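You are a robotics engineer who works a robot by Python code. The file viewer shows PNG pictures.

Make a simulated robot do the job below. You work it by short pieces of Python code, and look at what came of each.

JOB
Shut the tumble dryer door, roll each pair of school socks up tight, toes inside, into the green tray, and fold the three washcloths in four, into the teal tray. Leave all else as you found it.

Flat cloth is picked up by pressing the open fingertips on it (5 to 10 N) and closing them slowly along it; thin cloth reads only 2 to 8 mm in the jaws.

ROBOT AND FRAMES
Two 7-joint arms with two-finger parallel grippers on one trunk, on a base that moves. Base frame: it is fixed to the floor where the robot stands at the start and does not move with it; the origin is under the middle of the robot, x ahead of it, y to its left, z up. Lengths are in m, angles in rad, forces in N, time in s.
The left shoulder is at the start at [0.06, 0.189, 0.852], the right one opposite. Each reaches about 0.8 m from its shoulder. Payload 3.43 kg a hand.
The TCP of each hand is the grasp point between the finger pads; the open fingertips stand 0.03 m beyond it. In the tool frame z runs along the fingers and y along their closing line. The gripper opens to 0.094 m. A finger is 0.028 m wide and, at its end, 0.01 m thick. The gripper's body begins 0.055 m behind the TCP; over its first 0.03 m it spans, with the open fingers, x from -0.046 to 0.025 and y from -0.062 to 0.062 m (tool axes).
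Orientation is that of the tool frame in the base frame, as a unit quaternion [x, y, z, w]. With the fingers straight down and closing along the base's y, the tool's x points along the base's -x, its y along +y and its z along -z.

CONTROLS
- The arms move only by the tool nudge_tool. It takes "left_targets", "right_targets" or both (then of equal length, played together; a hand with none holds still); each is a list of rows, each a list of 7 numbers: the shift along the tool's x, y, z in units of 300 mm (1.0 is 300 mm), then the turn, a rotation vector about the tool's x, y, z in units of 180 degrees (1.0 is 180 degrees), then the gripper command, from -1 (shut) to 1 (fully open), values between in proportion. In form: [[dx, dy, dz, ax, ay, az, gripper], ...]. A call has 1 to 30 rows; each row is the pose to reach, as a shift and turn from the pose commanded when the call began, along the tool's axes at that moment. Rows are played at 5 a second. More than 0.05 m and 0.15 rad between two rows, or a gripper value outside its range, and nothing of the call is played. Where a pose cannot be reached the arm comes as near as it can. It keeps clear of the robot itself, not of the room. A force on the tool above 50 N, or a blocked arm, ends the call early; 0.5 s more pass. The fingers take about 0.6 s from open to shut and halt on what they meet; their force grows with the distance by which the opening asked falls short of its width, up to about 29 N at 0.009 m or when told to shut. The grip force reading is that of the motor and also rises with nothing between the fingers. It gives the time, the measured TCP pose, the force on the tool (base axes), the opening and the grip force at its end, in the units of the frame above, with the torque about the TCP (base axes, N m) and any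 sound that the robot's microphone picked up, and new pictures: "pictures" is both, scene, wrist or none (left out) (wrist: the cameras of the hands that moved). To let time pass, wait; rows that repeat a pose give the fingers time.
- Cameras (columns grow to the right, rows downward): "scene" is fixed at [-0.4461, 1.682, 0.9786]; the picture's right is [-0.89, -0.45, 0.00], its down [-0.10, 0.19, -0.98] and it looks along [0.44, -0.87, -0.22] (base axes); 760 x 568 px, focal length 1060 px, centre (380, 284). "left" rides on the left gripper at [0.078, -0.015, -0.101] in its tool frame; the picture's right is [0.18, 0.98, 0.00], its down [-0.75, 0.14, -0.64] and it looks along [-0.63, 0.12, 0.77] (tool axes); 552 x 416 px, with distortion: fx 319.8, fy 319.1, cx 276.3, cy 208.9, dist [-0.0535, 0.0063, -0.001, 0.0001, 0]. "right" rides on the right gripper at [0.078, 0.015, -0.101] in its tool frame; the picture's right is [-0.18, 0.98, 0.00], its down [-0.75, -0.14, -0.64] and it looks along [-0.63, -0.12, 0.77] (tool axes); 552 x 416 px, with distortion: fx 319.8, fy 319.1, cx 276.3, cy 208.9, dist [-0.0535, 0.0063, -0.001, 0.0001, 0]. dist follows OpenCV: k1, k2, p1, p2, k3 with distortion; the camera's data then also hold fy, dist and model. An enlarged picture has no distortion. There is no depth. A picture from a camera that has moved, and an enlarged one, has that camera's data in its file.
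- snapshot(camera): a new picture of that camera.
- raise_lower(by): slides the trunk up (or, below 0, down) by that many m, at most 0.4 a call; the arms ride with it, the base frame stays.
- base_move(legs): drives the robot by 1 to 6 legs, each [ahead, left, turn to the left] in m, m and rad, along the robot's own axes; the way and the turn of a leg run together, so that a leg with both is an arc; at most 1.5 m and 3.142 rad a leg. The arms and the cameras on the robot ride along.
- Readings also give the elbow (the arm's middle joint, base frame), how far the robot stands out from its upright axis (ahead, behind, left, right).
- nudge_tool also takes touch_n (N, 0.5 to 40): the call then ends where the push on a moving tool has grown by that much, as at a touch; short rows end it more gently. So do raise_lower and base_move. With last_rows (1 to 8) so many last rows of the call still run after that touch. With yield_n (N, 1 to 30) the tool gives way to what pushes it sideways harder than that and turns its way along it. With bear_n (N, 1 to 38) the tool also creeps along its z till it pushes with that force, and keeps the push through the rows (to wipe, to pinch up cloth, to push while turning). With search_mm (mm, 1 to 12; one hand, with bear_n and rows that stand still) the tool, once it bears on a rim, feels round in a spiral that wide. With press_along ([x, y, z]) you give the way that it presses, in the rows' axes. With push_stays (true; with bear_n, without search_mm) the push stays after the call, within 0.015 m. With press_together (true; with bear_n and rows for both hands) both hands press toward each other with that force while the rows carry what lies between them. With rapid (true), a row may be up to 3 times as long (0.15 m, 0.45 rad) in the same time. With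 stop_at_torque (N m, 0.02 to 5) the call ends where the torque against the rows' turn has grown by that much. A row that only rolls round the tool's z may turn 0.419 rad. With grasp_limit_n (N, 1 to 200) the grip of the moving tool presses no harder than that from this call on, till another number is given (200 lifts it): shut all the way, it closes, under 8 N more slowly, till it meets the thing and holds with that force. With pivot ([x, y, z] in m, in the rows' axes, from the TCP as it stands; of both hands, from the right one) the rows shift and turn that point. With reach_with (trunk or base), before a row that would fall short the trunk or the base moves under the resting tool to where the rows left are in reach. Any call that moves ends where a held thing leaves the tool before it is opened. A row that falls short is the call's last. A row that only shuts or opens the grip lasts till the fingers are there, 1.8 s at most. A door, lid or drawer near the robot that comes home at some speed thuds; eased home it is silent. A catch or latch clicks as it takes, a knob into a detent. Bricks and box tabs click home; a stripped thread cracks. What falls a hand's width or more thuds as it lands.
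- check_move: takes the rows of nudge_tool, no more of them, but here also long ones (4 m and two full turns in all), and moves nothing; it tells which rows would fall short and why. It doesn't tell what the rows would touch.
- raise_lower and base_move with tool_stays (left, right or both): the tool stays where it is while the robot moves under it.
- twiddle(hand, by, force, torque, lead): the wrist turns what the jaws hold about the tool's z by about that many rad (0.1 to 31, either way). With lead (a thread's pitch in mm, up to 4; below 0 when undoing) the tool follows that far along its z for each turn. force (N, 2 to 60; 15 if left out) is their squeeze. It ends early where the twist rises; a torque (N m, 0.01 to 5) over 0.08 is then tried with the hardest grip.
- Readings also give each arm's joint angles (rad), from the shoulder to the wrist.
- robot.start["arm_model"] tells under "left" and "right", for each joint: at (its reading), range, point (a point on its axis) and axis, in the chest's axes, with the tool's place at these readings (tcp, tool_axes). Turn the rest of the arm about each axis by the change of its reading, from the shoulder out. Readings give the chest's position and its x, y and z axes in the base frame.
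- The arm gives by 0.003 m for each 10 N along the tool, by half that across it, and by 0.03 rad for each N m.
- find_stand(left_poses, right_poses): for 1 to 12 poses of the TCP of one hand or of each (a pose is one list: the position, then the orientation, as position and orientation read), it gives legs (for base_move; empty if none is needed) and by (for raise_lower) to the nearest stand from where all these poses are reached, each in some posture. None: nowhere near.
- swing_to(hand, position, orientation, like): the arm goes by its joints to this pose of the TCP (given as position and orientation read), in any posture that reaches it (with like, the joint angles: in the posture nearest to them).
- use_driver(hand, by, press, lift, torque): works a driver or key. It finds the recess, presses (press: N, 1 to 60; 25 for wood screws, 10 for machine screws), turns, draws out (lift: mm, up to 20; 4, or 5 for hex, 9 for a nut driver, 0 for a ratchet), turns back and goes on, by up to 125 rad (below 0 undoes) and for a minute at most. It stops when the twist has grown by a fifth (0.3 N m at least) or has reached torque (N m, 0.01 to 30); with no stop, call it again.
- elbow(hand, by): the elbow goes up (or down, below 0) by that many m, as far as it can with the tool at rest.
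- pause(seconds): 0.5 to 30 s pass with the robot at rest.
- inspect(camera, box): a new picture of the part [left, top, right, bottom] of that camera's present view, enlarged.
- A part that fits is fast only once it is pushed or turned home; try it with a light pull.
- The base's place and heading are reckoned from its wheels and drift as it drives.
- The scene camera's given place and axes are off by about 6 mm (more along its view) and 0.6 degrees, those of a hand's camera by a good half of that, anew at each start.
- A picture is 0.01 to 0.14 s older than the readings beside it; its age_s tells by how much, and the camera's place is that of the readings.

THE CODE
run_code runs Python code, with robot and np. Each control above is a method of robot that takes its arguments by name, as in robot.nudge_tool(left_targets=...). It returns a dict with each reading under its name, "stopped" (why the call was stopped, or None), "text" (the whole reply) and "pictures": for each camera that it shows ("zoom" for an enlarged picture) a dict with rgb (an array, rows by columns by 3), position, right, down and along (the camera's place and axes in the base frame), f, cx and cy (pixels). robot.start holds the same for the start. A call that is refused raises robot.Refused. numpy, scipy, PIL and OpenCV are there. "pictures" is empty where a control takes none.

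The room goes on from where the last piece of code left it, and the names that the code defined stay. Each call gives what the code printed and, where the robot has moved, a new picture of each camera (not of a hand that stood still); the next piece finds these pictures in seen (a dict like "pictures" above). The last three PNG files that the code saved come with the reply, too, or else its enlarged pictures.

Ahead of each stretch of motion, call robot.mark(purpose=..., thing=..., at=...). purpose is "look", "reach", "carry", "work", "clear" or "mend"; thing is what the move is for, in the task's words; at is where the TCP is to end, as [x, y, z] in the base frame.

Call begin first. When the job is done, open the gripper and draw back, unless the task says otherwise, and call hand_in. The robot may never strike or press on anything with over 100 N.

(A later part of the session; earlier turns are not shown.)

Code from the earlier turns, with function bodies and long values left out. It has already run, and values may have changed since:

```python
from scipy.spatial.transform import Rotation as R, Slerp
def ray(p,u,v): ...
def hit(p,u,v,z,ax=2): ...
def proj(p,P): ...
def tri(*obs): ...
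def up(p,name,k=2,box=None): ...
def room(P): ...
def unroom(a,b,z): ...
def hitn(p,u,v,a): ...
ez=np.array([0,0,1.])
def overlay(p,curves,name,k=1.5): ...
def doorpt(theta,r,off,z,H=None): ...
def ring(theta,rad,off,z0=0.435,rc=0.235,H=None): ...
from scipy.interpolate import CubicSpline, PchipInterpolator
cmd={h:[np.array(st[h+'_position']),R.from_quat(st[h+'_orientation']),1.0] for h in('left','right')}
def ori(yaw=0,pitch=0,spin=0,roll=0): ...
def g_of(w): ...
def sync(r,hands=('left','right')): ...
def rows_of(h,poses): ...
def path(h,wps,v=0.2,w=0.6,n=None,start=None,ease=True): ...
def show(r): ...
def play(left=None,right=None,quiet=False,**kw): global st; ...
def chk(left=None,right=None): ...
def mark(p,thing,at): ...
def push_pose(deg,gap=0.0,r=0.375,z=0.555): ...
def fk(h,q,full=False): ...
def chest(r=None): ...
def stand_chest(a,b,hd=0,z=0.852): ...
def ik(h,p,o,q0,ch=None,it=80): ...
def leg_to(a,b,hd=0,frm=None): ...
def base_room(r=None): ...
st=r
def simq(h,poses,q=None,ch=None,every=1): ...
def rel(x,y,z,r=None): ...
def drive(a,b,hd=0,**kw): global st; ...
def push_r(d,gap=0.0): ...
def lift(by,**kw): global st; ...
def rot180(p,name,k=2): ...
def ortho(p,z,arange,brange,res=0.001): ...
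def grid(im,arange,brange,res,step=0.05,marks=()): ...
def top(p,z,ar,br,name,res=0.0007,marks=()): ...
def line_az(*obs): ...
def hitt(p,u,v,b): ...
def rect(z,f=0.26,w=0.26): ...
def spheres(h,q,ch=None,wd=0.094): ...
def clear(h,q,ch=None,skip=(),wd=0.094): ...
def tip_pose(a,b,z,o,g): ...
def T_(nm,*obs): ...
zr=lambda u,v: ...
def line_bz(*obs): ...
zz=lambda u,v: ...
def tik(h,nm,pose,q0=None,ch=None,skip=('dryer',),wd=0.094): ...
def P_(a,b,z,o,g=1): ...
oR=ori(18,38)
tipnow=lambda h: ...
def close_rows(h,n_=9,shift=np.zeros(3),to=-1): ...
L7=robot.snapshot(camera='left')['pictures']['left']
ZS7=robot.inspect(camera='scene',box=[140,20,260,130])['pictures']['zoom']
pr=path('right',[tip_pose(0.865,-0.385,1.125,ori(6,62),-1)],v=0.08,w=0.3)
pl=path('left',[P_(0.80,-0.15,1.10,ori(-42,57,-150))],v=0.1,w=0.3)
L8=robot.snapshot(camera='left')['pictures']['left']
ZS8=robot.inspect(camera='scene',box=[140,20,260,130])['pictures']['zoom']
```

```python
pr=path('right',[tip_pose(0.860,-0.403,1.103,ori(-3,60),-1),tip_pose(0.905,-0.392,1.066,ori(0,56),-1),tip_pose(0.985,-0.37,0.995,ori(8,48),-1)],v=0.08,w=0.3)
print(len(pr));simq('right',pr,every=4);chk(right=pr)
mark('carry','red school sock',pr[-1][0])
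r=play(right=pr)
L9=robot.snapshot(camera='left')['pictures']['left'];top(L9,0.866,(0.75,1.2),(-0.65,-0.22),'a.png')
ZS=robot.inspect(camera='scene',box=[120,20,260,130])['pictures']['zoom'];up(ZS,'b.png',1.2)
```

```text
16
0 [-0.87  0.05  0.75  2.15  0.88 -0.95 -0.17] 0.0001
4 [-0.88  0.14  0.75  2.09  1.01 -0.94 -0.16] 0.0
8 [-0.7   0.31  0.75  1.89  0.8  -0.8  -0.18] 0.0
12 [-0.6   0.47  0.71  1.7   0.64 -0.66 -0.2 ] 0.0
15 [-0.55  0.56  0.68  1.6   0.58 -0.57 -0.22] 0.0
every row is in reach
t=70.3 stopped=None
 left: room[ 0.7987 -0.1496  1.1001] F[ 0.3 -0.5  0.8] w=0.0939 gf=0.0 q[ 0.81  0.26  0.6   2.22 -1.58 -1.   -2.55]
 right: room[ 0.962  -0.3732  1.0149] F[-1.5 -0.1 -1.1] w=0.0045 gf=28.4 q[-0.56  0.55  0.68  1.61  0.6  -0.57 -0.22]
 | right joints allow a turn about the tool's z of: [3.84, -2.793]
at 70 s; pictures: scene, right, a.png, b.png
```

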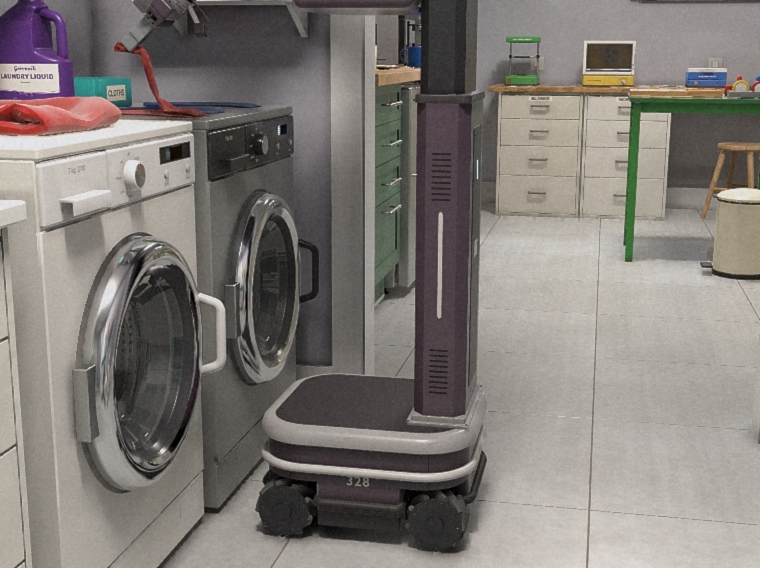

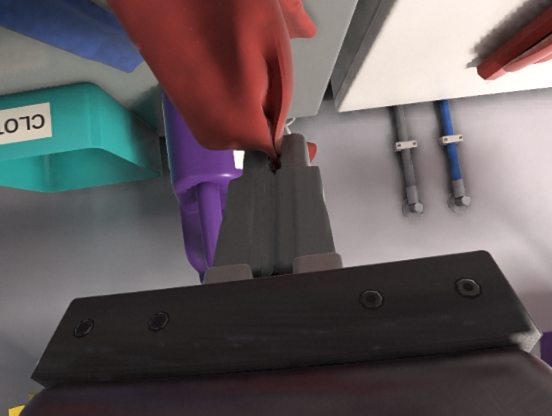

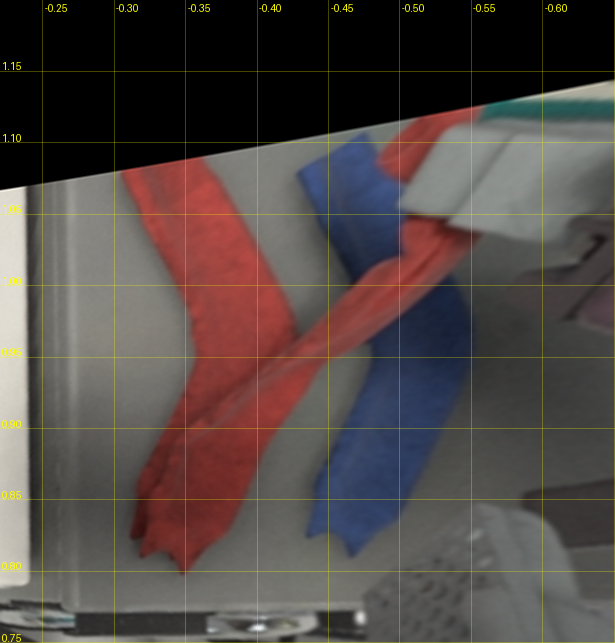

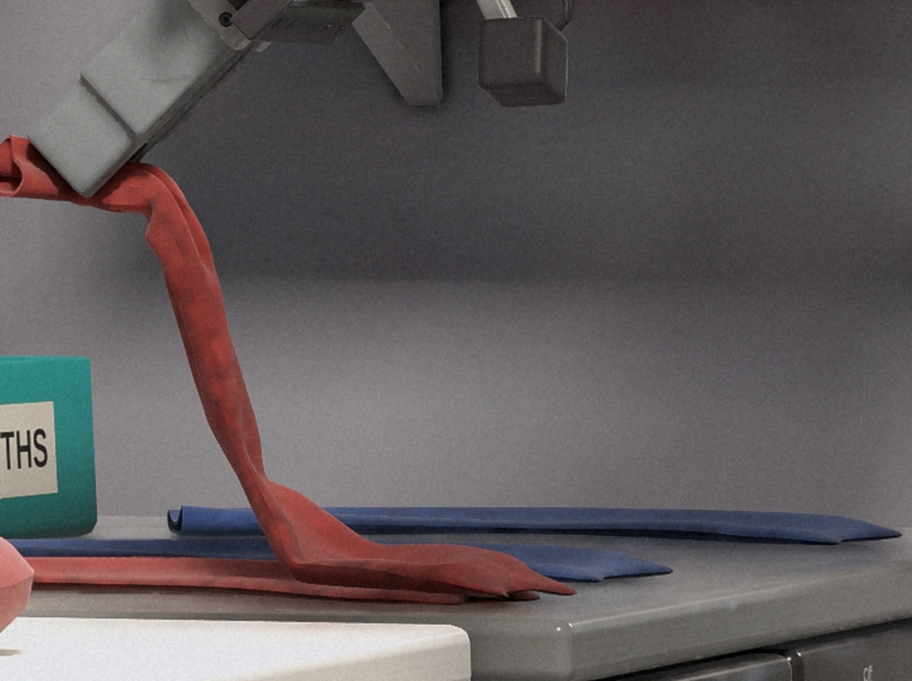

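```python
pr=path('right',[tip_pose(1.045,-0.356,0.925,ori(15,41),-1),tip_pose(1.082,-0.346,0.875,oR,-1)],v=0.08,w=0.3)
pr+=[tip_pose(1.082,-0.345,0.873,oR,g_of(0.088))]
print(len(pr));simq('right',pr,every=4);chk(right=pr)
mark('carry','red school sock',pr[-1][0])
r=play(right=pr)
L9=robot.snapshot(camera='left')['pictures']['left'];top(L9,0.866,(0.75,1.2),(-0.65,-0.22),'a.png')
ZS=robot.inspect(camera='scene',box=[90,40,230,135])['pictures']['zoom'];up(ZS,'b.png',1.2)
```

```text
13
0 [-0.54  0.59  0.68  1.57  0.56 -0.55 -0.22] 0.0
4 [-0.48  0.77  0.61  1.38  0.47 -0.4  -0.25] 0.0
8 [-0.43  1.03  0.49  1.14  0.43 -0.22 -0.31] 0.0001
12 [-0.41  1.2   0.37  1.03  0.49 -0.13 -0.4 ] 0.0002
every row is in reach
t=73.5 stopped=None
 left: room[ 0.7989 -0.1496  1.1   ] F[ 0.3 -0.4  0.9] w=0.0939 gf=0.1 q[ 0.81  0.25  0.6   2.22 -1.58 -1.   -2.55]
 right: room[ 1.0634 -0.3504  0.8959] F[-1.4  0.  -0.7] w=0.0876 gf=0.0 q[-0.42  1.2   0.34  1.06  0.53 -0.13 -0.45]
 | right joints allow a turn about the tool's z of: [5.76, -2.618]
at 74 s; pictures: scene, right, a.png, b.png
```

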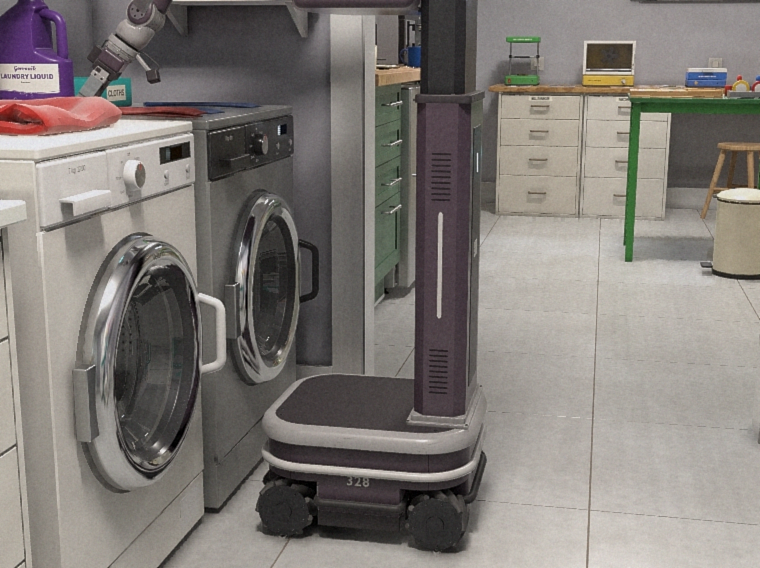

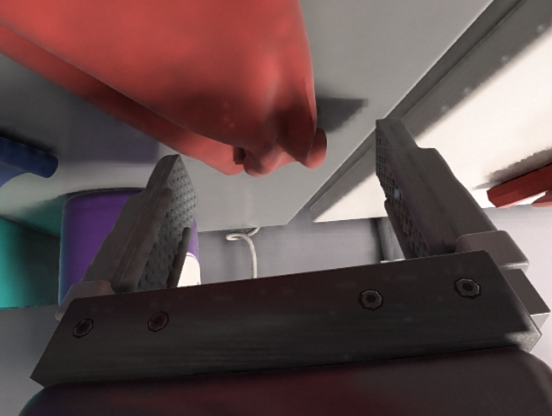

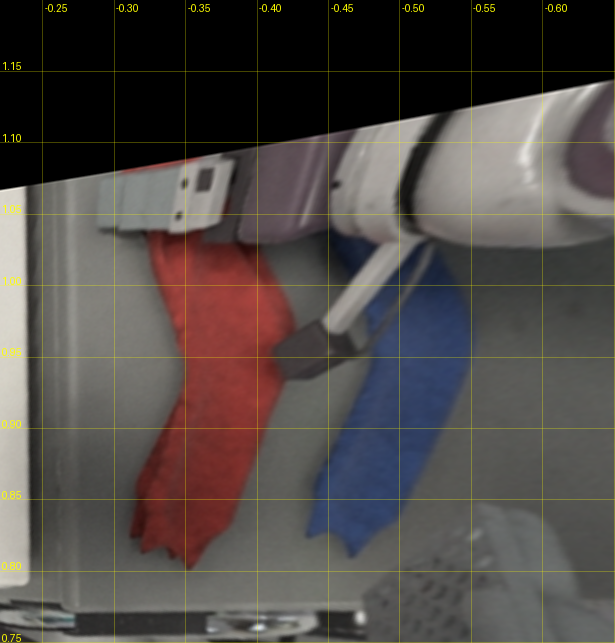

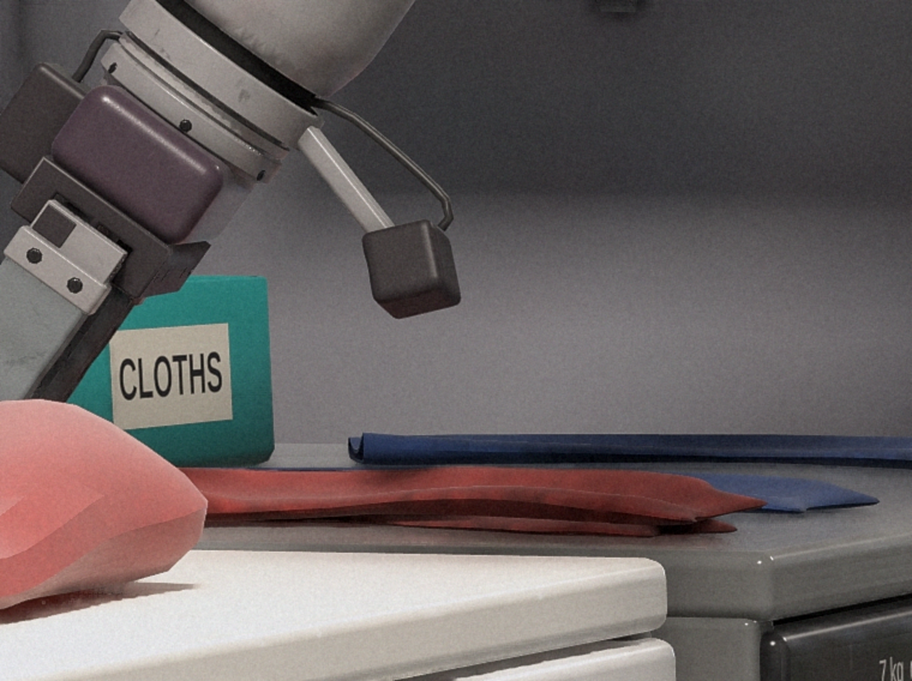

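```python
G=g_of(0.088)
pr=[tip_pose(1.081,-0.349,z,oR,G) for z in np.arange(0.869,0.85,-0.004)]
mark('reach','red school socks',tip_pose(1.081,-0.349,0.863,oR,G)[0])
r=play(right=pr,touch_n=3);print(tipnow('right'))
def close_slow(h,n_=6,to=-1,dz=-0.0006):
    p,o,g=cmd[h];return [(p+ez*dz*(i+1)/n_,o,g+(to-g)*(i+1)/n_) for i in range(n_)]
mark('work','red school socks',cmd['right'][0])
r=play(right=close_slow('right',4))
ZS=robot.inspect(camera='scene',box=[70,40,210,135])['pictures']['zoom']
```

```text
t=74.9 stopped=stopped in row 4 (right hand): the force on the tool changed by as much as was asked; the commanded pose now lies on the row's line, as far along as the tool got
 left: room[ 0.7991 -0.1501  1.0998] F[-0.1 -0.3  0.8] w=0.0939 gf=0.0 q[ 0.81  0.26  0.6   2.22 -1.58 -1.   -2.55]
 right: room[ 1.0625 -0.3547  0.8867] F[-0.9 -0.3  1.1] w=0.0876 gf=0.5 q[-0.41  1.21  0.37  1.03  0.49 -0.14 -0.41]
 | right joints allow a turn about the tool's z of: [5.76, -2.793] | stopped in row 4 (right hand): the force on the tool changed by as much as was asked; the commanded pose now lies on the row's line, as far along as the tool got
[ 1.08   -0.3492  0.8629]
t=77.3 stopped=None
 left: room[ 0.7983 -0.1499  1.0999] F[ 0.2 -0.6  0.9] w=0.0939 gf=0.1 q[ 0.81  0.26  0.6   2.22 -1.58 -1.   -2.55]
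 right: room[ 1.0626 -0.3546  0.8866] F[-1.6 -0.2  2.6] w=0.0072 gf=18.9 q[-0.41  1.2   0.4   1.01  0.46 -0.14 -0.38]
 | right joints allow a turn about the tool's z of: [5.76, -2.793]
at 77 s; pictures: scene, right, 090_zoom.png
```

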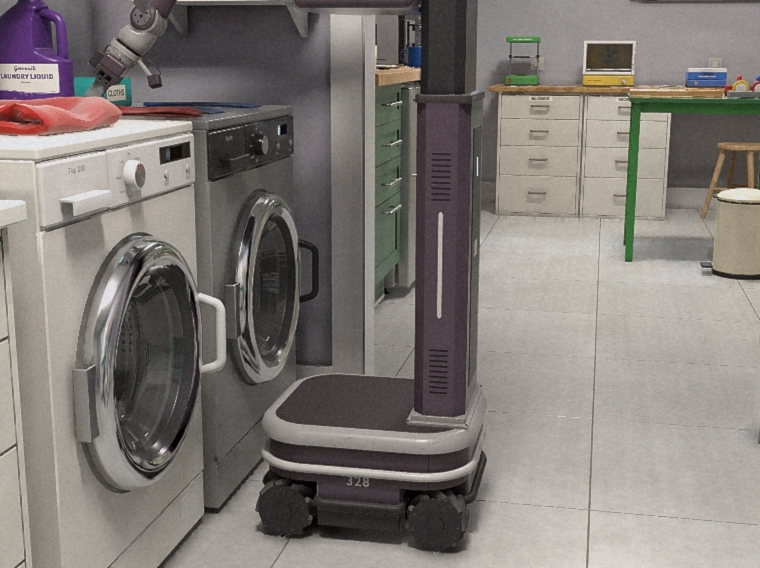

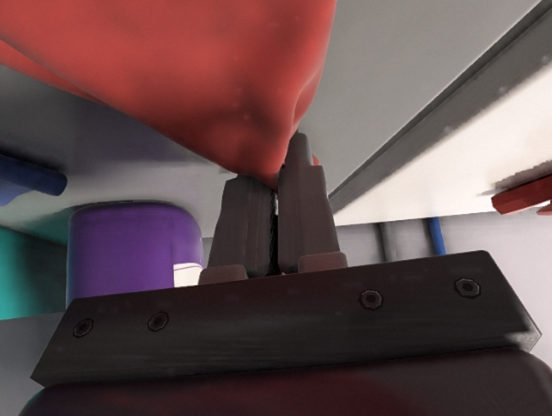

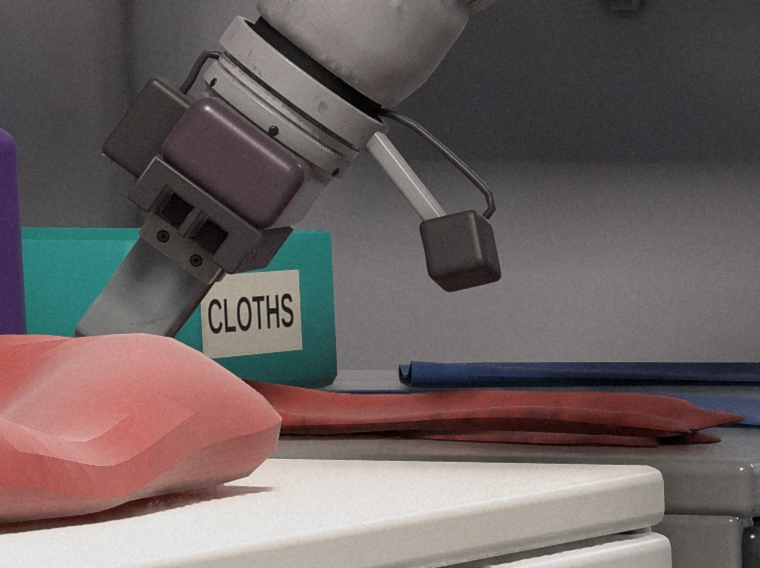

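```python
def jpath(h,qs,gs,ch=None,v=0.15,w=0.65,q0=None):
    """rows that follow a smooth joint-space curve through the postures qs"""
    c,A=ch or chest();Q=np.array([st[h+'_joint angles'] if q0 is None else q0]+list(qs),float);G=np.array([cmd[h][2]]+list(gs),float)
    f=PchipInterpolator(np.arange(len(Q)),Q);U=np.linspace(0,len(Q)-1,60*(len(Q)-1)+1)
    F=[fk(h,f(u)) for u in U];P=np.array([c+A@x[0] for x in F]);O=R.from_matrix(np.array([A@x[1] for x in F]))
    d=np.maximum(np.linalg.norm(np.diff(P,axis=0),axis=1)/v,(O[:-1].inv()*O[1:]).magnitude()/w);T=np.r_[0,np.cumsum(d+1e-6)]
    N=int(np.ceil(T[-1]/0.2*1.12));u=np.arange(1,N+1)/N;u=u-0.1*np.sin(2*np.pi*u)/(2*np.pi)
    tt=np.clip(u*T[-1],0,T[-1]);OO=Slerp(T,O)(tt)
    return [(np.array([np.interp(x,T,P[:,k]) for k in range(3)]),OO[i],float(np.interp(np.interp(x,T,U),np.arange(len(Q)),G))) for i,x in enumerate(tt)]
c_,A_=chest();ch=(c_+ez*0.11,A_)
qr=np.array(st['right_joint angles']);ql=np.array(st['left_joint angles'])
q1=tik('right','via',tip_pose(0.97,-0.37,1.12,ori(24,30,-25),-1),[-0.43,0.9,0.2,1.2,0,0.2,0.4],ch)
q2=tik('right','present',tip_pose(0.87,-0.42,1.19,ori(25,10,-125),-1),[-0.43,0.4,0.0,2.0,0,0.5,2.2],ch)
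qa=tik('left','pre',P_(0.78,-0.33,0.99,ori(0,98,-172)),[-0.82,1.18,1.3,0.66,0.82,-1.74,-3.],ch,skip=())
qb=tik('left','take',P_(0.90,-0.36,0.975,ori(0,100,-172)),qa,ch,skip=())
```

```text
via [-0.43  0.58  0.41  1.69  0.1  -0.06  0.35] 0.0002 {}
present [-0.42  0.44  0.05  2.04  0.01  0.43  2.16] 0.0 {}
pre [-1.07  1.35  1.43  0.62  1.11 -1.83 -2.77] 0.0 {}
take [-0.69  1.53  1.07  0.55  0.68 -1.75 -3.  ] 0.0001 {}
at 77 s; pictures: none, as the robot has not moved
```

```python
mark('carry','red school socks',cmd['right'][0]+ez*0.11)
r=lift(0.11)
pr=jpath('right',[q1,q2],[-1,-1],w=0.6)
print(len(pr));simq('right',pr,every=3);chk(right=pr)
print([np.round(room(p[0]),2) for p in pr[::3]])
```

```text
t=79.2 stopped=None
 left: room[ 0.7991 -0.1493  1.2091] F[ 0.1 -0.6  0.8] w=0.0939 gf=0.1 q[ 0.81  0.26  0.59  2.23 -1.58 -1.   -2.55]
 right: room[ 1.0631 -0.3548  0.9955] F[-1.1 -0.1 -0.9] w=0.0072 gf=19.0 q[-0.41  1.2   0.4   1.01  0.45 -0.14 -0.37]
[0.5378, -0.2606, 1.3561] [-0.929, 0.061]
25
0 [-0.41  1.11  0.43  1.06  0.43 -0.14 -0.37] 0.0001
3 [-0.42  0.83  0.54  1.22  0.36 -0.1  -0.28] 0.0001
6 [-0.43  0.52  0.66  1.41  0.4  -0.03 -0.11] 0.0001
9 [-0.43  0.48  0.52  1.67  0.57 -0.    0.03] 0.0001
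12 [-0.43  0.79 -0.21  2.17  0.4   0.01  0.53] 0.0008
15 [-0.43  0.73 -0.23  2.2   0.04  0.13  1.23] 0.0001
18 [-0.42  0.68 -0.24  2.21  0.02  0.23  1.57] 0.0001
21 [-0.42  0.64 -0.26  2.22  0.01  0.33  1.87] 0.0
24 [-0.42  0.61 -0.28  2.21  0.01  0.42  2.16] 0.0
every row is in reach
[array([ 1.06, -0.35,  1.02]), array([ 1.04, -0.35,  1.09]), array([ 0.99, -0.36,  1.14]), array([ 0.94, -0.38,  1.14]), array([ 0.91, -0.4 ,  1.16]), array([ 0.89, -0.41,  1.17]), array([ 0.88, -0.41,  1.19]), array([ 0.87, -0.42,  1.21]), array([ 0.87, -0.42,  1.22])]
at 79 s; pictures: scene, right, left
```

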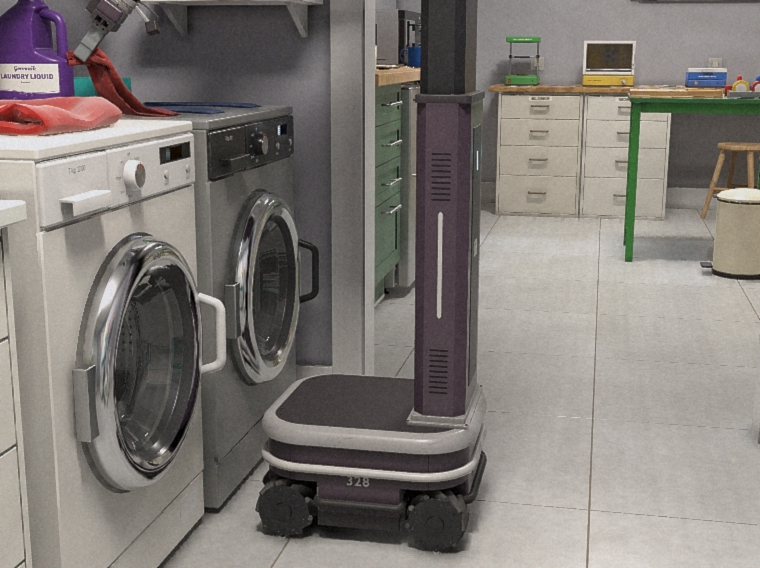

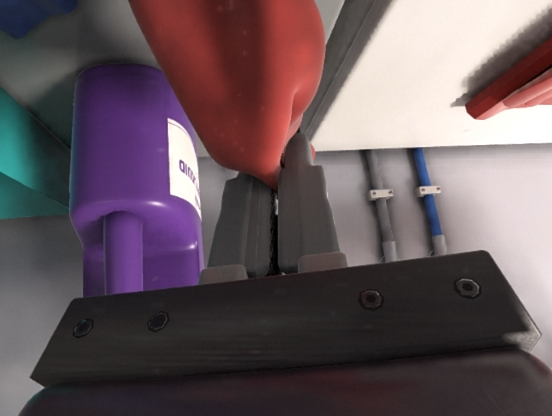

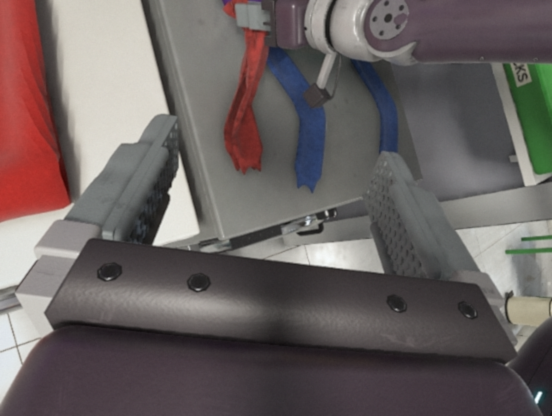

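```python
pl=path('left',[P_(0.775,-0.22,1.09,ori(-22,78,-160)),P_(0.775,-0.32,0.995,ori(0,97,-172))],v=0.12,w=0.5)
pl=[tuple(cmd['left'])]*(len(pr)+2-len(pl))+pl
print(len(pl));q=simq('left',pl,every=4);chk(left=pl,right=pr)
mark('carry','red school socks',pr[-1][0])
r=play(left=pl,right=pr)
ZS=robot.inspect(camera='scene',box=[110,0,290,135])['pictures']['zoom']
```

```text
27
0 [ 0.81  0.26  0.59  2.22 -1.58 -1.   -2.55] 0.0
4 [ 0.81  0.26  0.59  2.22 -1.58 -1.   -2.55] 0.0
8 [ 0.81  0.26  0.59  2.22 -1.58 -1.   -2.55] 0.0
12 [ 0.81  0.26  0.59  2.22 -1.58 -1.   -2.55] 0.0
16 [ 0.81  0.3   1.1   2.01 -1.26 -1.23 -3.  ] 0.0002
20 [ 0.05  0.65  1.66  1.41 -0.33 -1.95 -3.  ] 0.025
24 [-0.9   1.14  1.58  0.86  0.89 -1.9  -2.64] 0.0001
26 [-1.07  1.3   1.45  0.7   1.13 -1.84 -2.72] 0.0001
left hand would fall short: row 19, 20, 21, 22, 23, 24, 25, 26, 27 (row 19: joint 3, 7 at its end (1 is at the shoulder); short by 0.007 m and 0.017 rad; the last pose is in reach with the trunk moved by -0.35 m; with reach_with the robot looks for a place from which the rows are in reach)
t=84.3 stopped=None
 left: room[ 0.7799 -0.2012  1.1177] F[ 0.4 -0.6  1.3] w=0.0939 gf=0.1 q[ 0.75  0.11  1.65  1.63 -1.16 -1.36 -3.01]
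 right: room[ 0.8802 -0.4117  1.1909] F[-0.1  0.1 -0.1] w=0.0069 gf=17.5 q[-0.43  0.64 -0.18  2.19  0.02  0.24  1.58]
 | left hand out of reach, approached as far as the arm can: row 19 (row 19: joint 3, 7 at its end (1 is at the shoulder); short by 0.007 m and 0.017 rad) | left joints allow a turn about the tool's z of: [0.0, -6.283] | right joints allow a turn about the tool's z of: [1.396, -4.538]
at 86 s; pictures: scene, right, left, 097_zoom.png
```

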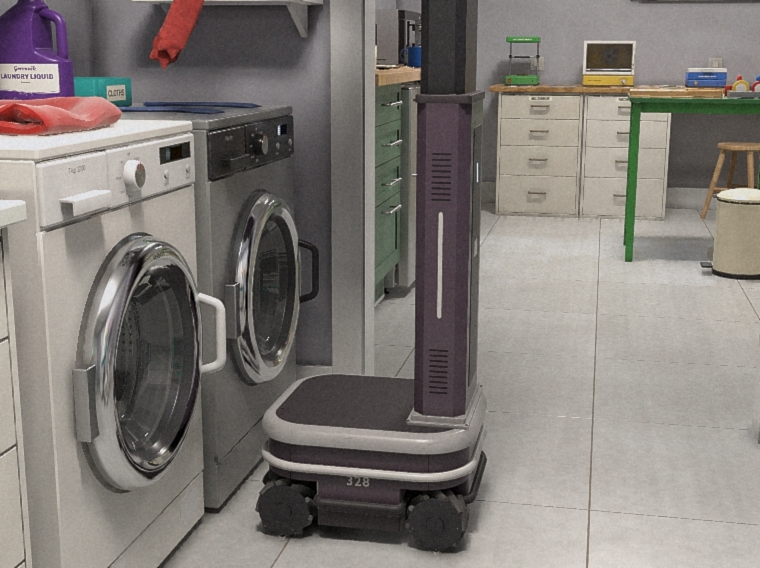

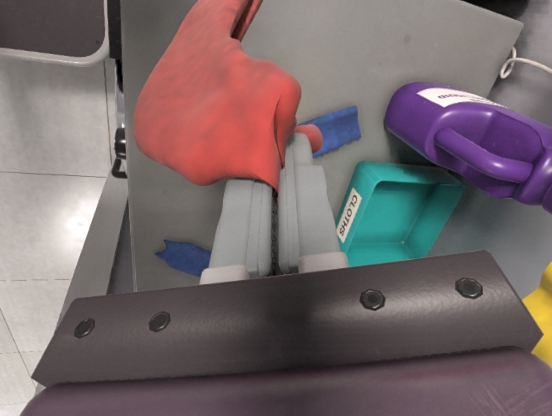

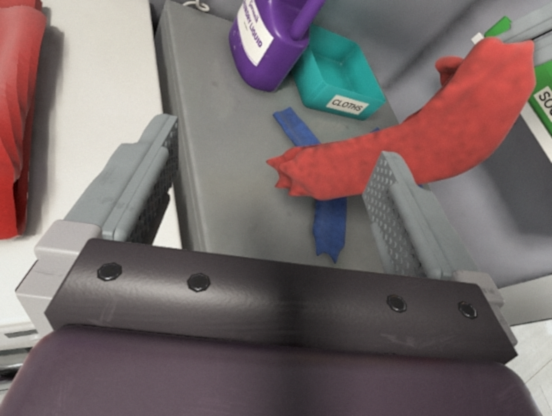

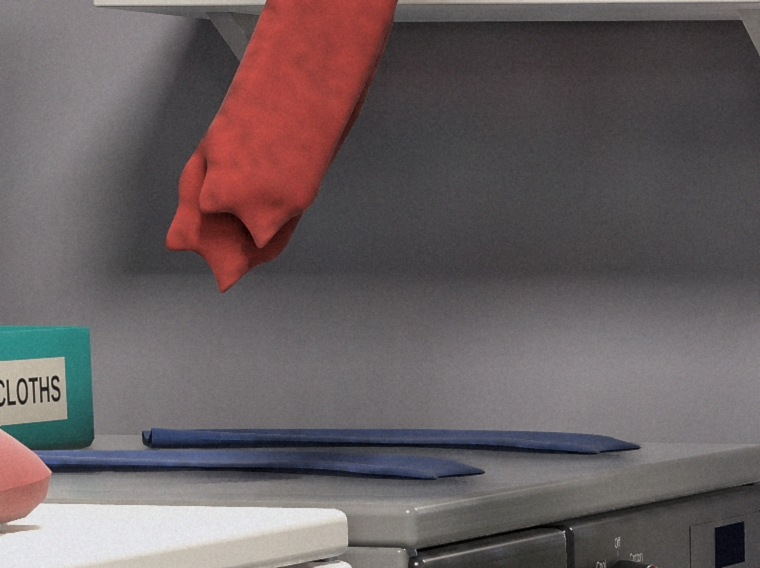

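```python
sync(st)
def go(left=None,right=None,**kw):
    L={h:list(x) for h,x in(('left',left),('right',right)) if x}
    N=max(len(x) for x in L.values())
    for h in L: L[h]+= [L[h][-1]]*(N-len(L[h]))
    idx=np.unique(np.linspace(0,N-1,min(N,30)).round().astype(int))
    r=robot.check_move(**{h+'_targets':rows_of(h,[L[h][i] for i in idx]) for h in L})
    if 'every row is in reach' not in r['text']:
        print('NOT PLAYED:',r['text']);return None
    return play(left=left,right=right,**kw)
ZL=robot.inspect(camera='left',box=[240,20,552,255])['pictures']['zoom'];up(ZL,'a.png',2)
ZS=robot.inspect(camera='scene',box=[120,0,230,82])['pictures']['zoom'];up(ZS,'b.png',1.3)
ZR=robot.inspect(camera='right',box=[100,0,380,210])['pictures']['zoom'];up(ZR,'c.png',1.6)
print(tipnow('right'))
```

```text
[ 0.8872 -0.4084  1.1619]
at 87 s; pictures: a.png, b.png, c.png
```

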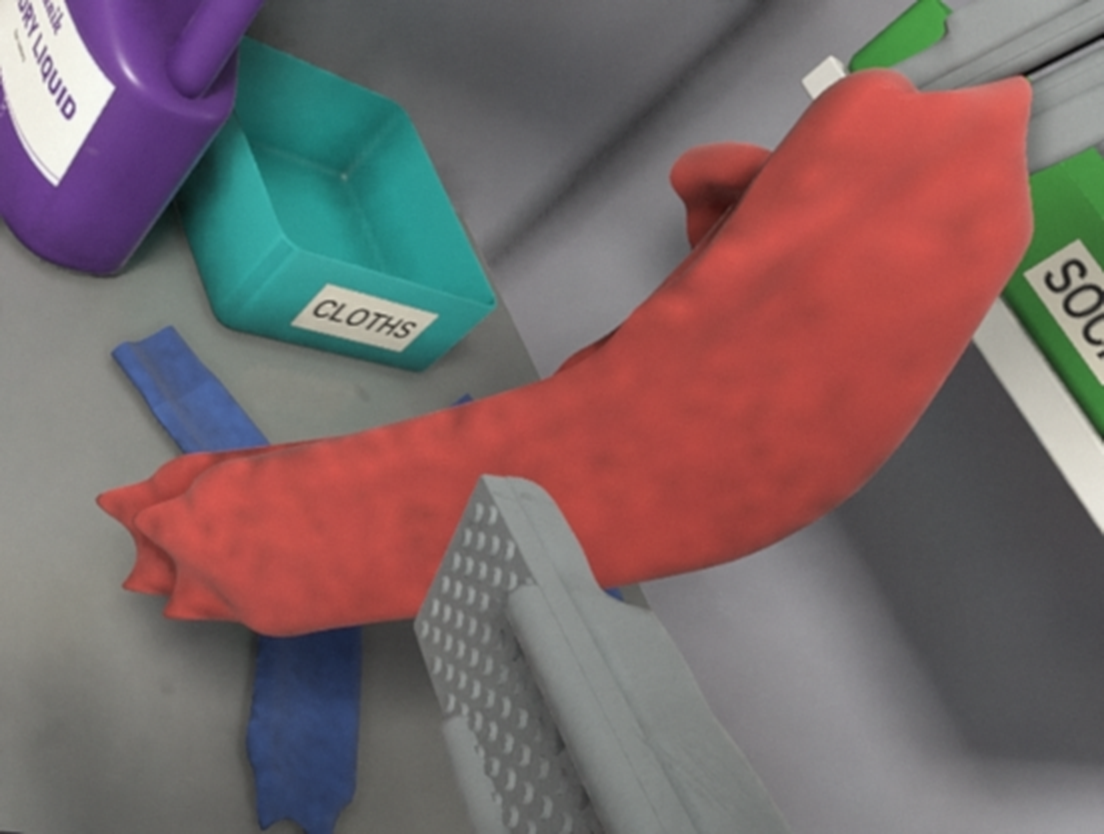

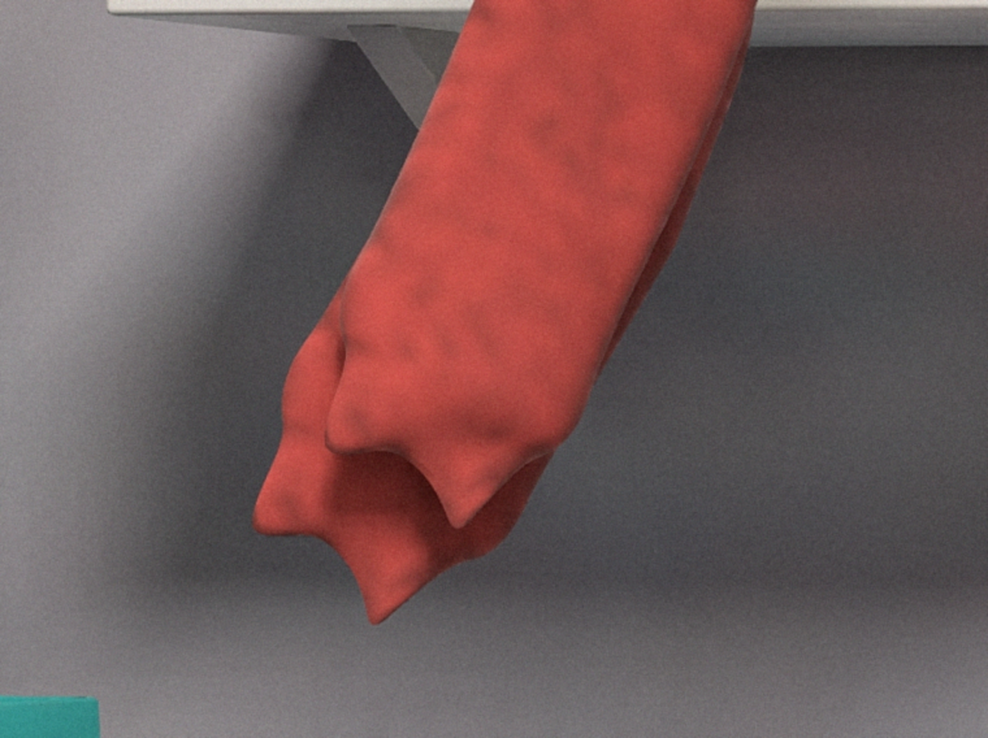

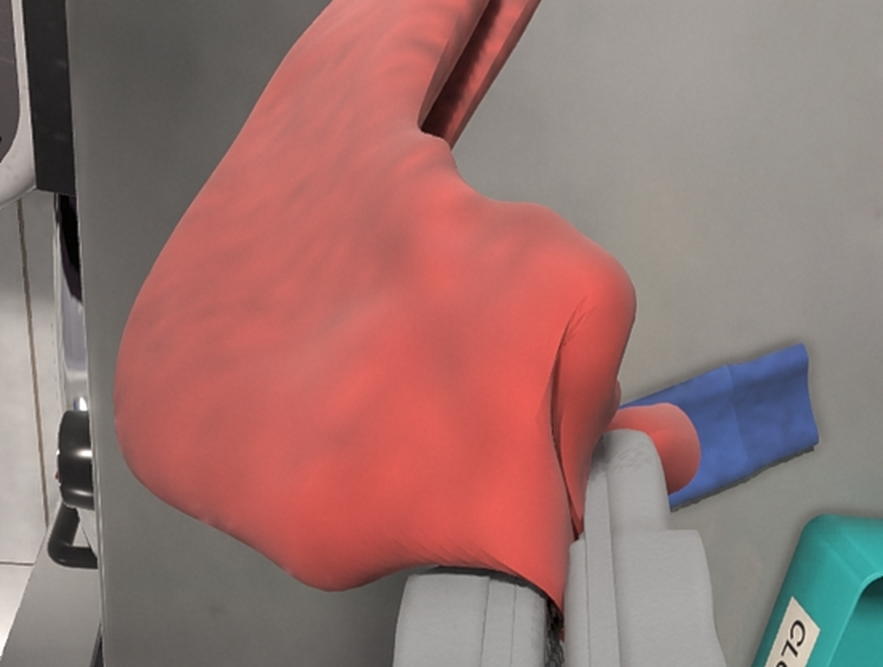

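```python
o_,d_=ray(ZS8,555/1.4,691/1.4);X=hit(L8,647/2.2,429/2.2,0.858);d2=(X-o_)/np.linalg.norm(X-o_)
RS=R.from_rotvec(np.cross(d_,d2));print(np.degrees(RS.magnitude()))
def fixs(p):
    p=dict(p)
    for k in('right','down','along'): p[k]=RS.apply(p[k])
    return p
Z=fixs(ZS)
A1=T_('outer sock far horn',(ZL,136/2,518/2),(Z,331/1.3,445/1.3))
A2=T_('outer sock near horn',(ZL,166/2,617/2),(Z,459/1.3,527/1.3))
A3=T_('outer sock near corner',(ZL,265/2,635/2),(Z,562/1.3,438/1.3))
A4=T_('inner far horn',(ZL,97/2,500/2),(Z,254/1.3,527/1.3))
A5=T_('inner near horn',(ZL,123/2,587/2),(Z,375/1.3,623/1.3))
for a_,b_ in((A1,A2),(A1,A3),(A4,A5)): d=a_-b_;print(np.degrees(np.arctan2(d[1],d[0])))
```

```text
0.4401365282772363
outer sock far horn [ 0.8882 -0.3146  0.9906] [0.0005 0.0005]
outer sock near horn [ 0.8648 -0.3305  0.9725] [0.0007 0.0007]
outer sock near corner [ 0.848  -0.3502  0.9924] [0.0001 0.0001]
inner far horn [ 0.9074 -0.3161  0.9723] [0.0012 0.0012]
inner near horn [ 0.8874 -0.3337  0.9512] [0.0006 0.0006]
34.08453418491498
41.52090082433407
41.40481338565936
at 87 s; pictures: none, as the robot has not moved
```

```python
tipB=tipnow('right');toe=np.array([0.873,-0.326,0.990])
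rot=R.from_euler('z',-53,degrees=True)
toe2=np.array([0.955,-0.335,0.995]);tb=toe2-rot.apply(toe-tipB);print(tb)
oB=rot*cmd['right'][1]
pr=path('right',[tip_pose(*tb,oB,-1)],v=0.08,w=0.35)
oA=ori(-12,102,-170)
zA=room(oA.apply([0,0,1]))
pre=toe2+np.array([0,-0.006,0.004])-zA*0.075
pl=path('left',[P_(0.815,-0.235,1.055,ori(-22,80,-160)),tip_pose(*pre,oA,1)],v=0.1,w=0.35)
pl=[tuple(cmd['left'])]*3+pl
print(len(pl),len(pr));simq('left',pl,every=2);simq('right',pr,every=4);chk(left=pl,right=pr)
```

```text
[ 0.8977 -0.3959  1.1669]
16 16
0 [ 0.75  0.11  1.66  1.62 -1.15 -1.36 -3.  ] 0.0006
2 [ 0.75  0.11  1.66  1.62 -1.15 -1.36 -3.  ] 0.0006
4 [ 0.64  0.26  1.66  1.5  -1.04 -1.44 -3.  ] 0.0084
6 [ 0.47  0.46  1.66  1.34 -0.85 -1.56 -3.  ] 0.0112
8 [ 0.24  0.72  1.66  1.11 -0.6  -1.73 -3.  ] 0.0053
10 [-0.01  1.    1.61  0.85 -0.31 -1.86 -2.97] 0.0001
12 [-0.24  1.24  1.5   0.66 -0.01 -1.92 -2.93] 0.0
14 [-0.4   1.42  1.39  0.53  0.18 -1.93 -2.92] 0.0
15 [-0.45  1.49  1.33  0.48  0.25 -1.93 -2.93] 0.0
0 [-0.43  0.65 -0.19  2.18 -0.03  0.24  1.67] 0.0002
4 [-0.47  0.66 -0.19  2.16 -0.26  0.27  2.12] 0.0001
8 [-0.52  0.68 -0.2   2.11 -0.42  0.37  2.6 ] 0.0
12 [-0.55  0.71 -0.21  2.05 -0.46  0.47  2.91] 0.0002
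15 [-0.56  0.85 -0.45  2.11 -0.43  0.54  3.  ] 0.0037
left hand would fall short: row 4, 5, 6, 7, 8, 9, 10, 11, 12, 13, 14, 15, 16 (row 4: joint 3, 7 at its end (1 is at the shoulder); short by 0.009 m and 0.017 rad; the last pose is in reach with the trunk moved by -0.05 m; with reach_with the robot looks for a place from which the rows are in reach)
at 87 s; pictures: scene
```

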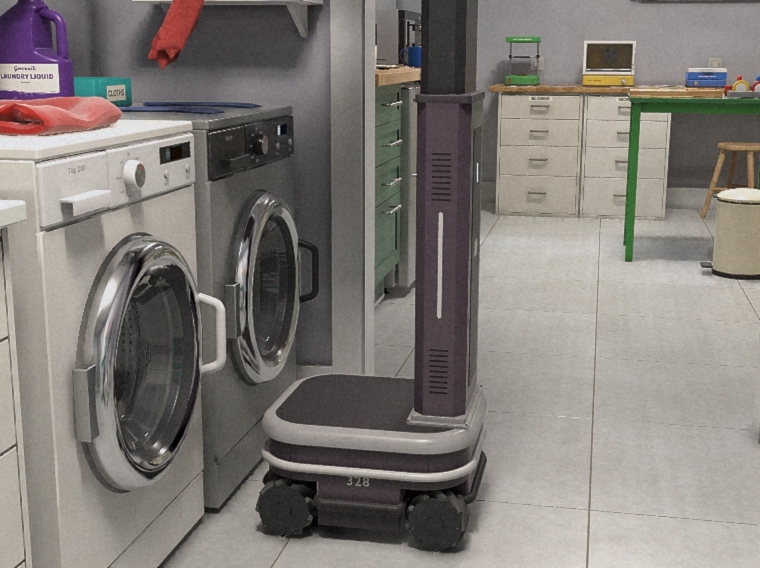

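```python
rot=R.from_euler('z',-44,degrees=True)
toe2=np.array([0.955,-0.345,0.995]);tb=toe2-rot.apply(toe-tipB);print(tb)
oB=rot*cmd['right'][1]
pr=path('right',[tip_pose(*tb,oB,-1)],v=0.08,w=0.35)
oA=ori(-3,102,-170)
zA=room(oA.apply([0,0,1]))
pre=toe2+np.array([0,-0.006,0.004])-zA*0.075
pl=path('left',[P_(0.825,-0.245,1.06,ori(-22,76,-153)),tip_pose(*pre,oA,1)],v=0.1,w=0.35)
pl=[tuple(cmd['left'])]*2+pl
print(len(pl),len(pr));simq('left',pl,every=2);simq('right',pr,every=4)
mark('reach','toes of the red school socks',pl[-1][0])
r=go(left=pl,right=pr)
ZS=fixs(robot.inspect(camera='scene',box=[100,0,230,98])['pictures']['zoom'])
```

```text
[ 0.908  -0.4141  1.1669]
18 13
0 [ 0.75  0.11  1.66  1.62 -1.15 -1.36 -3.  ] 0.0006
2 [ 0.68  0.18  1.66  1.58 -1.07 -1.4  -3.  ] 0.0002
4 [ 0.51  0.31  1.66  1.48 -0.9  -1.48 -2.97] 0.0001
6 [ 0.33  0.46  1.66  1.34 -0.7  -1.56 -2.89] 0.0
8 [ 0.08  0.65  1.66  1.17 -0.41 -1.69 -2.86] 0.0002
10 [-0.2   0.88  1.63  0.94 -0.04 -1.79 -2.82] 0.0001
12 [-0.43  1.11  1.54  0.74  0.27 -1.83 -2.8 ] 0.0
14 [-0.59  1.29  1.43  0.6   0.49 -1.83 -2.83] 0.0
16 [-0.69  1.44  1.32  0.5   0.64 -1.84 -2.88] 0.0
17 [-0.74  1.5   1.27  0.46  0.69 -1.85 -2.91] 0.0
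0 [-0.43  0.65 -0.19  2.18 -0.03  0.24  1.66] 0.0001
4 [-0.46  0.66 -0.19  2.15 -0.26  0.28  2.13] 0.0001
8 [-0.48  0.69 -0.2   2.1  -0.41  0.37  2.59] 0.0
12 [-0.5   0.71 -0.21  2.05 -0.44  0.45  2.82] 0.0002
NOT PLAYED: left hand would fall short: row 17 (row 17: the arm would meet the robot's body; short by 0.009 m and 0.035 rad; the last pose is in reach with the trunk moved by -0.1 m; with reach_with the robot looks for a place from which the rows are in reach)
at 87 s; pictures: scene, 105_zoom.png
```

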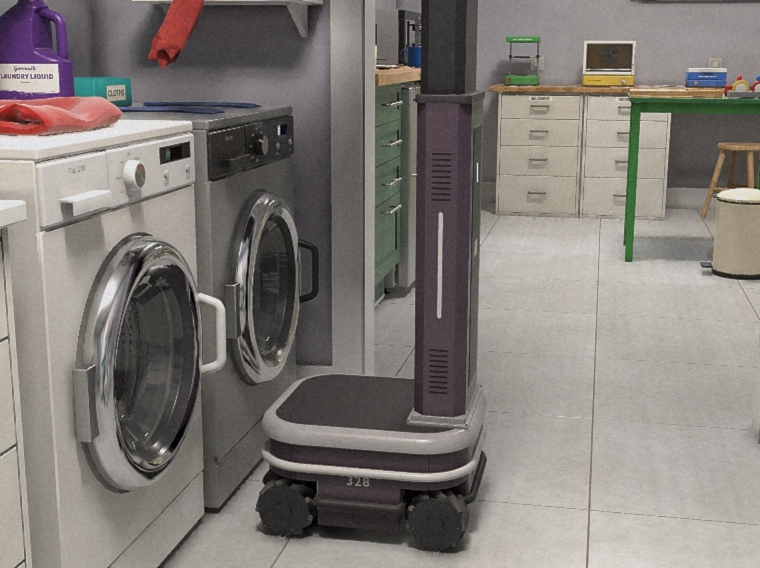

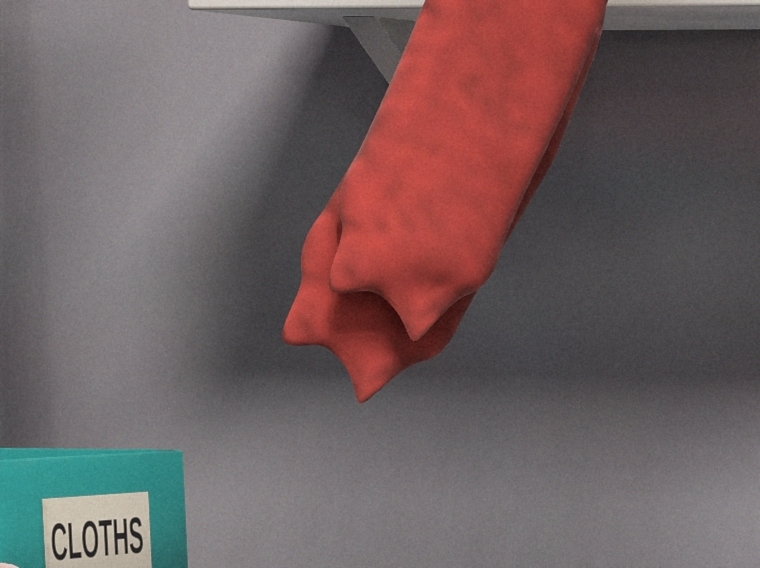

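```python
toe2=np.array([0.972,-0.345,1.03]);tb=toe2-rot.apply(toe-tipB);print(tb)
pr=path('right',[tip_pose(*tb,oB,-1)],v=0.08,w=0.35)
pre=toe2+np.array([0,-0.006,0.004])-zA*0.075
pl=path('left',[P_(0.825,-0.245,1.075,ori(-22,77,-153)),tip_pose(*pre,oA,1)],v=0.1,w=0.35)
pl=[tuple(cmd['left'])]*2+pl
print(len(pl),len(pr));simq('left',pl,every=6);simq('right',pr,every=6)
mark('reach','toes of the red school socks',pl[-1][0])
r=go(left=pl,right=pr)
ZS=fixs(robot.inspect(camera='scene',box=[90,0,220,98])['pictures']['zoom'])
```

```text
[ 0.925  -0.4141  1.2019]
17 13
0 [ 0.75  0.11  1.66  1.62 -1.15 -1.36 -3.  ] 0.0006
6 [ 0.27  0.44  1.66  1.36 -0.64 -1.59 -2.86] 0.0001
12 [-0.48  1.03  1.53  0.78  0.35 -1.83 -2.82] 0.0
16 [-0.68  1.3   1.36  0.57  0.64 -1.85 -2.92] 0.0
0 [-0.43  0.65 -0.19  2.18 -0.03  0.25  1.66] 0.0001
6 [-0.46  0.66 -0.22  2.09 -0.29  0.39  2.3 ] 0.0
12 [-0.48  0.69 -0.26  1.98 -0.35  0.57  2.69] 0.0001
t=91.9 stopped=None
 left: room[ 0.8695 -0.3461  1.0121] F[0.9 0.1 2.1] w=0.0939 gf=0.0 q[-0.68  1.33  1.23  0.72  0.66 -1.9  -2.87]
 right: room[ 0.9178 -0.412   1.2307] F[-0.6  0.2 -0.2] w=0.0066 gf=17.0 q[-0.48  0.68 -0.24  1.98 -0.35  0.57  2.69]
 | left joints allow a turn about the tool's z of: [0.175, -0.175] | right joints allow a turn about the tool's z of: [0.175, -5.585]
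at 93 s; pictures: scene, right, left, 109_zoom.png
```

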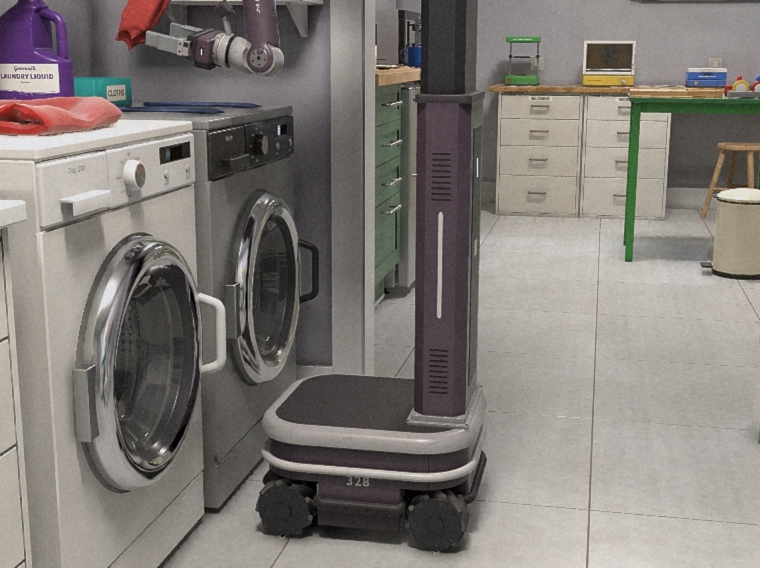

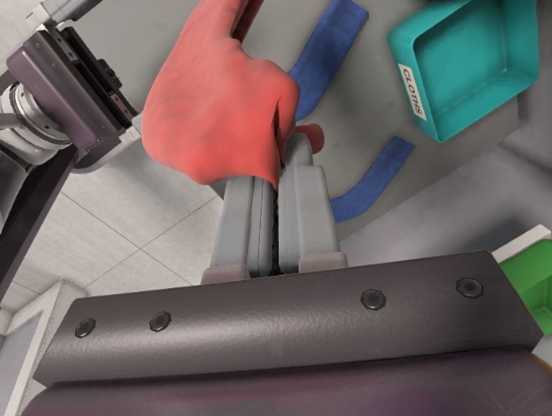

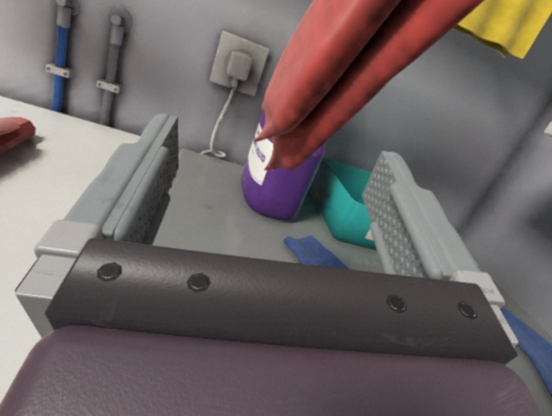

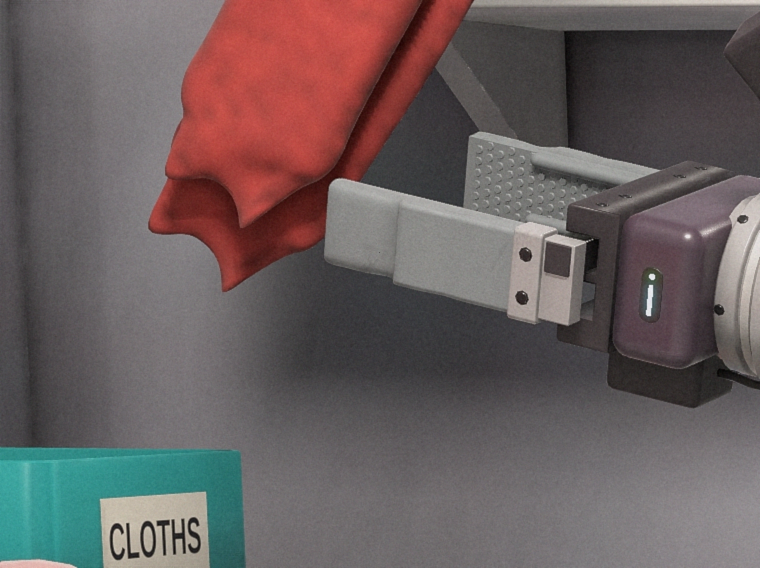

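```python
ZL=robot.inspect(camera='left',box=[190,40,390,190])['pictures']['zoom'];up(ZL,'a.png',1.8)
pA,oA_,_=cmd['left']
fing=[pA+oA_.apply([x,y,0.03]) for x in(-0.014,0.014) for y in(-0.047,0.047,-0.057)]
overlay(ZS,[np.array(fing)],'b.png',1.3)
```

```text
at 96 s; pictures: a.png, b.png
```

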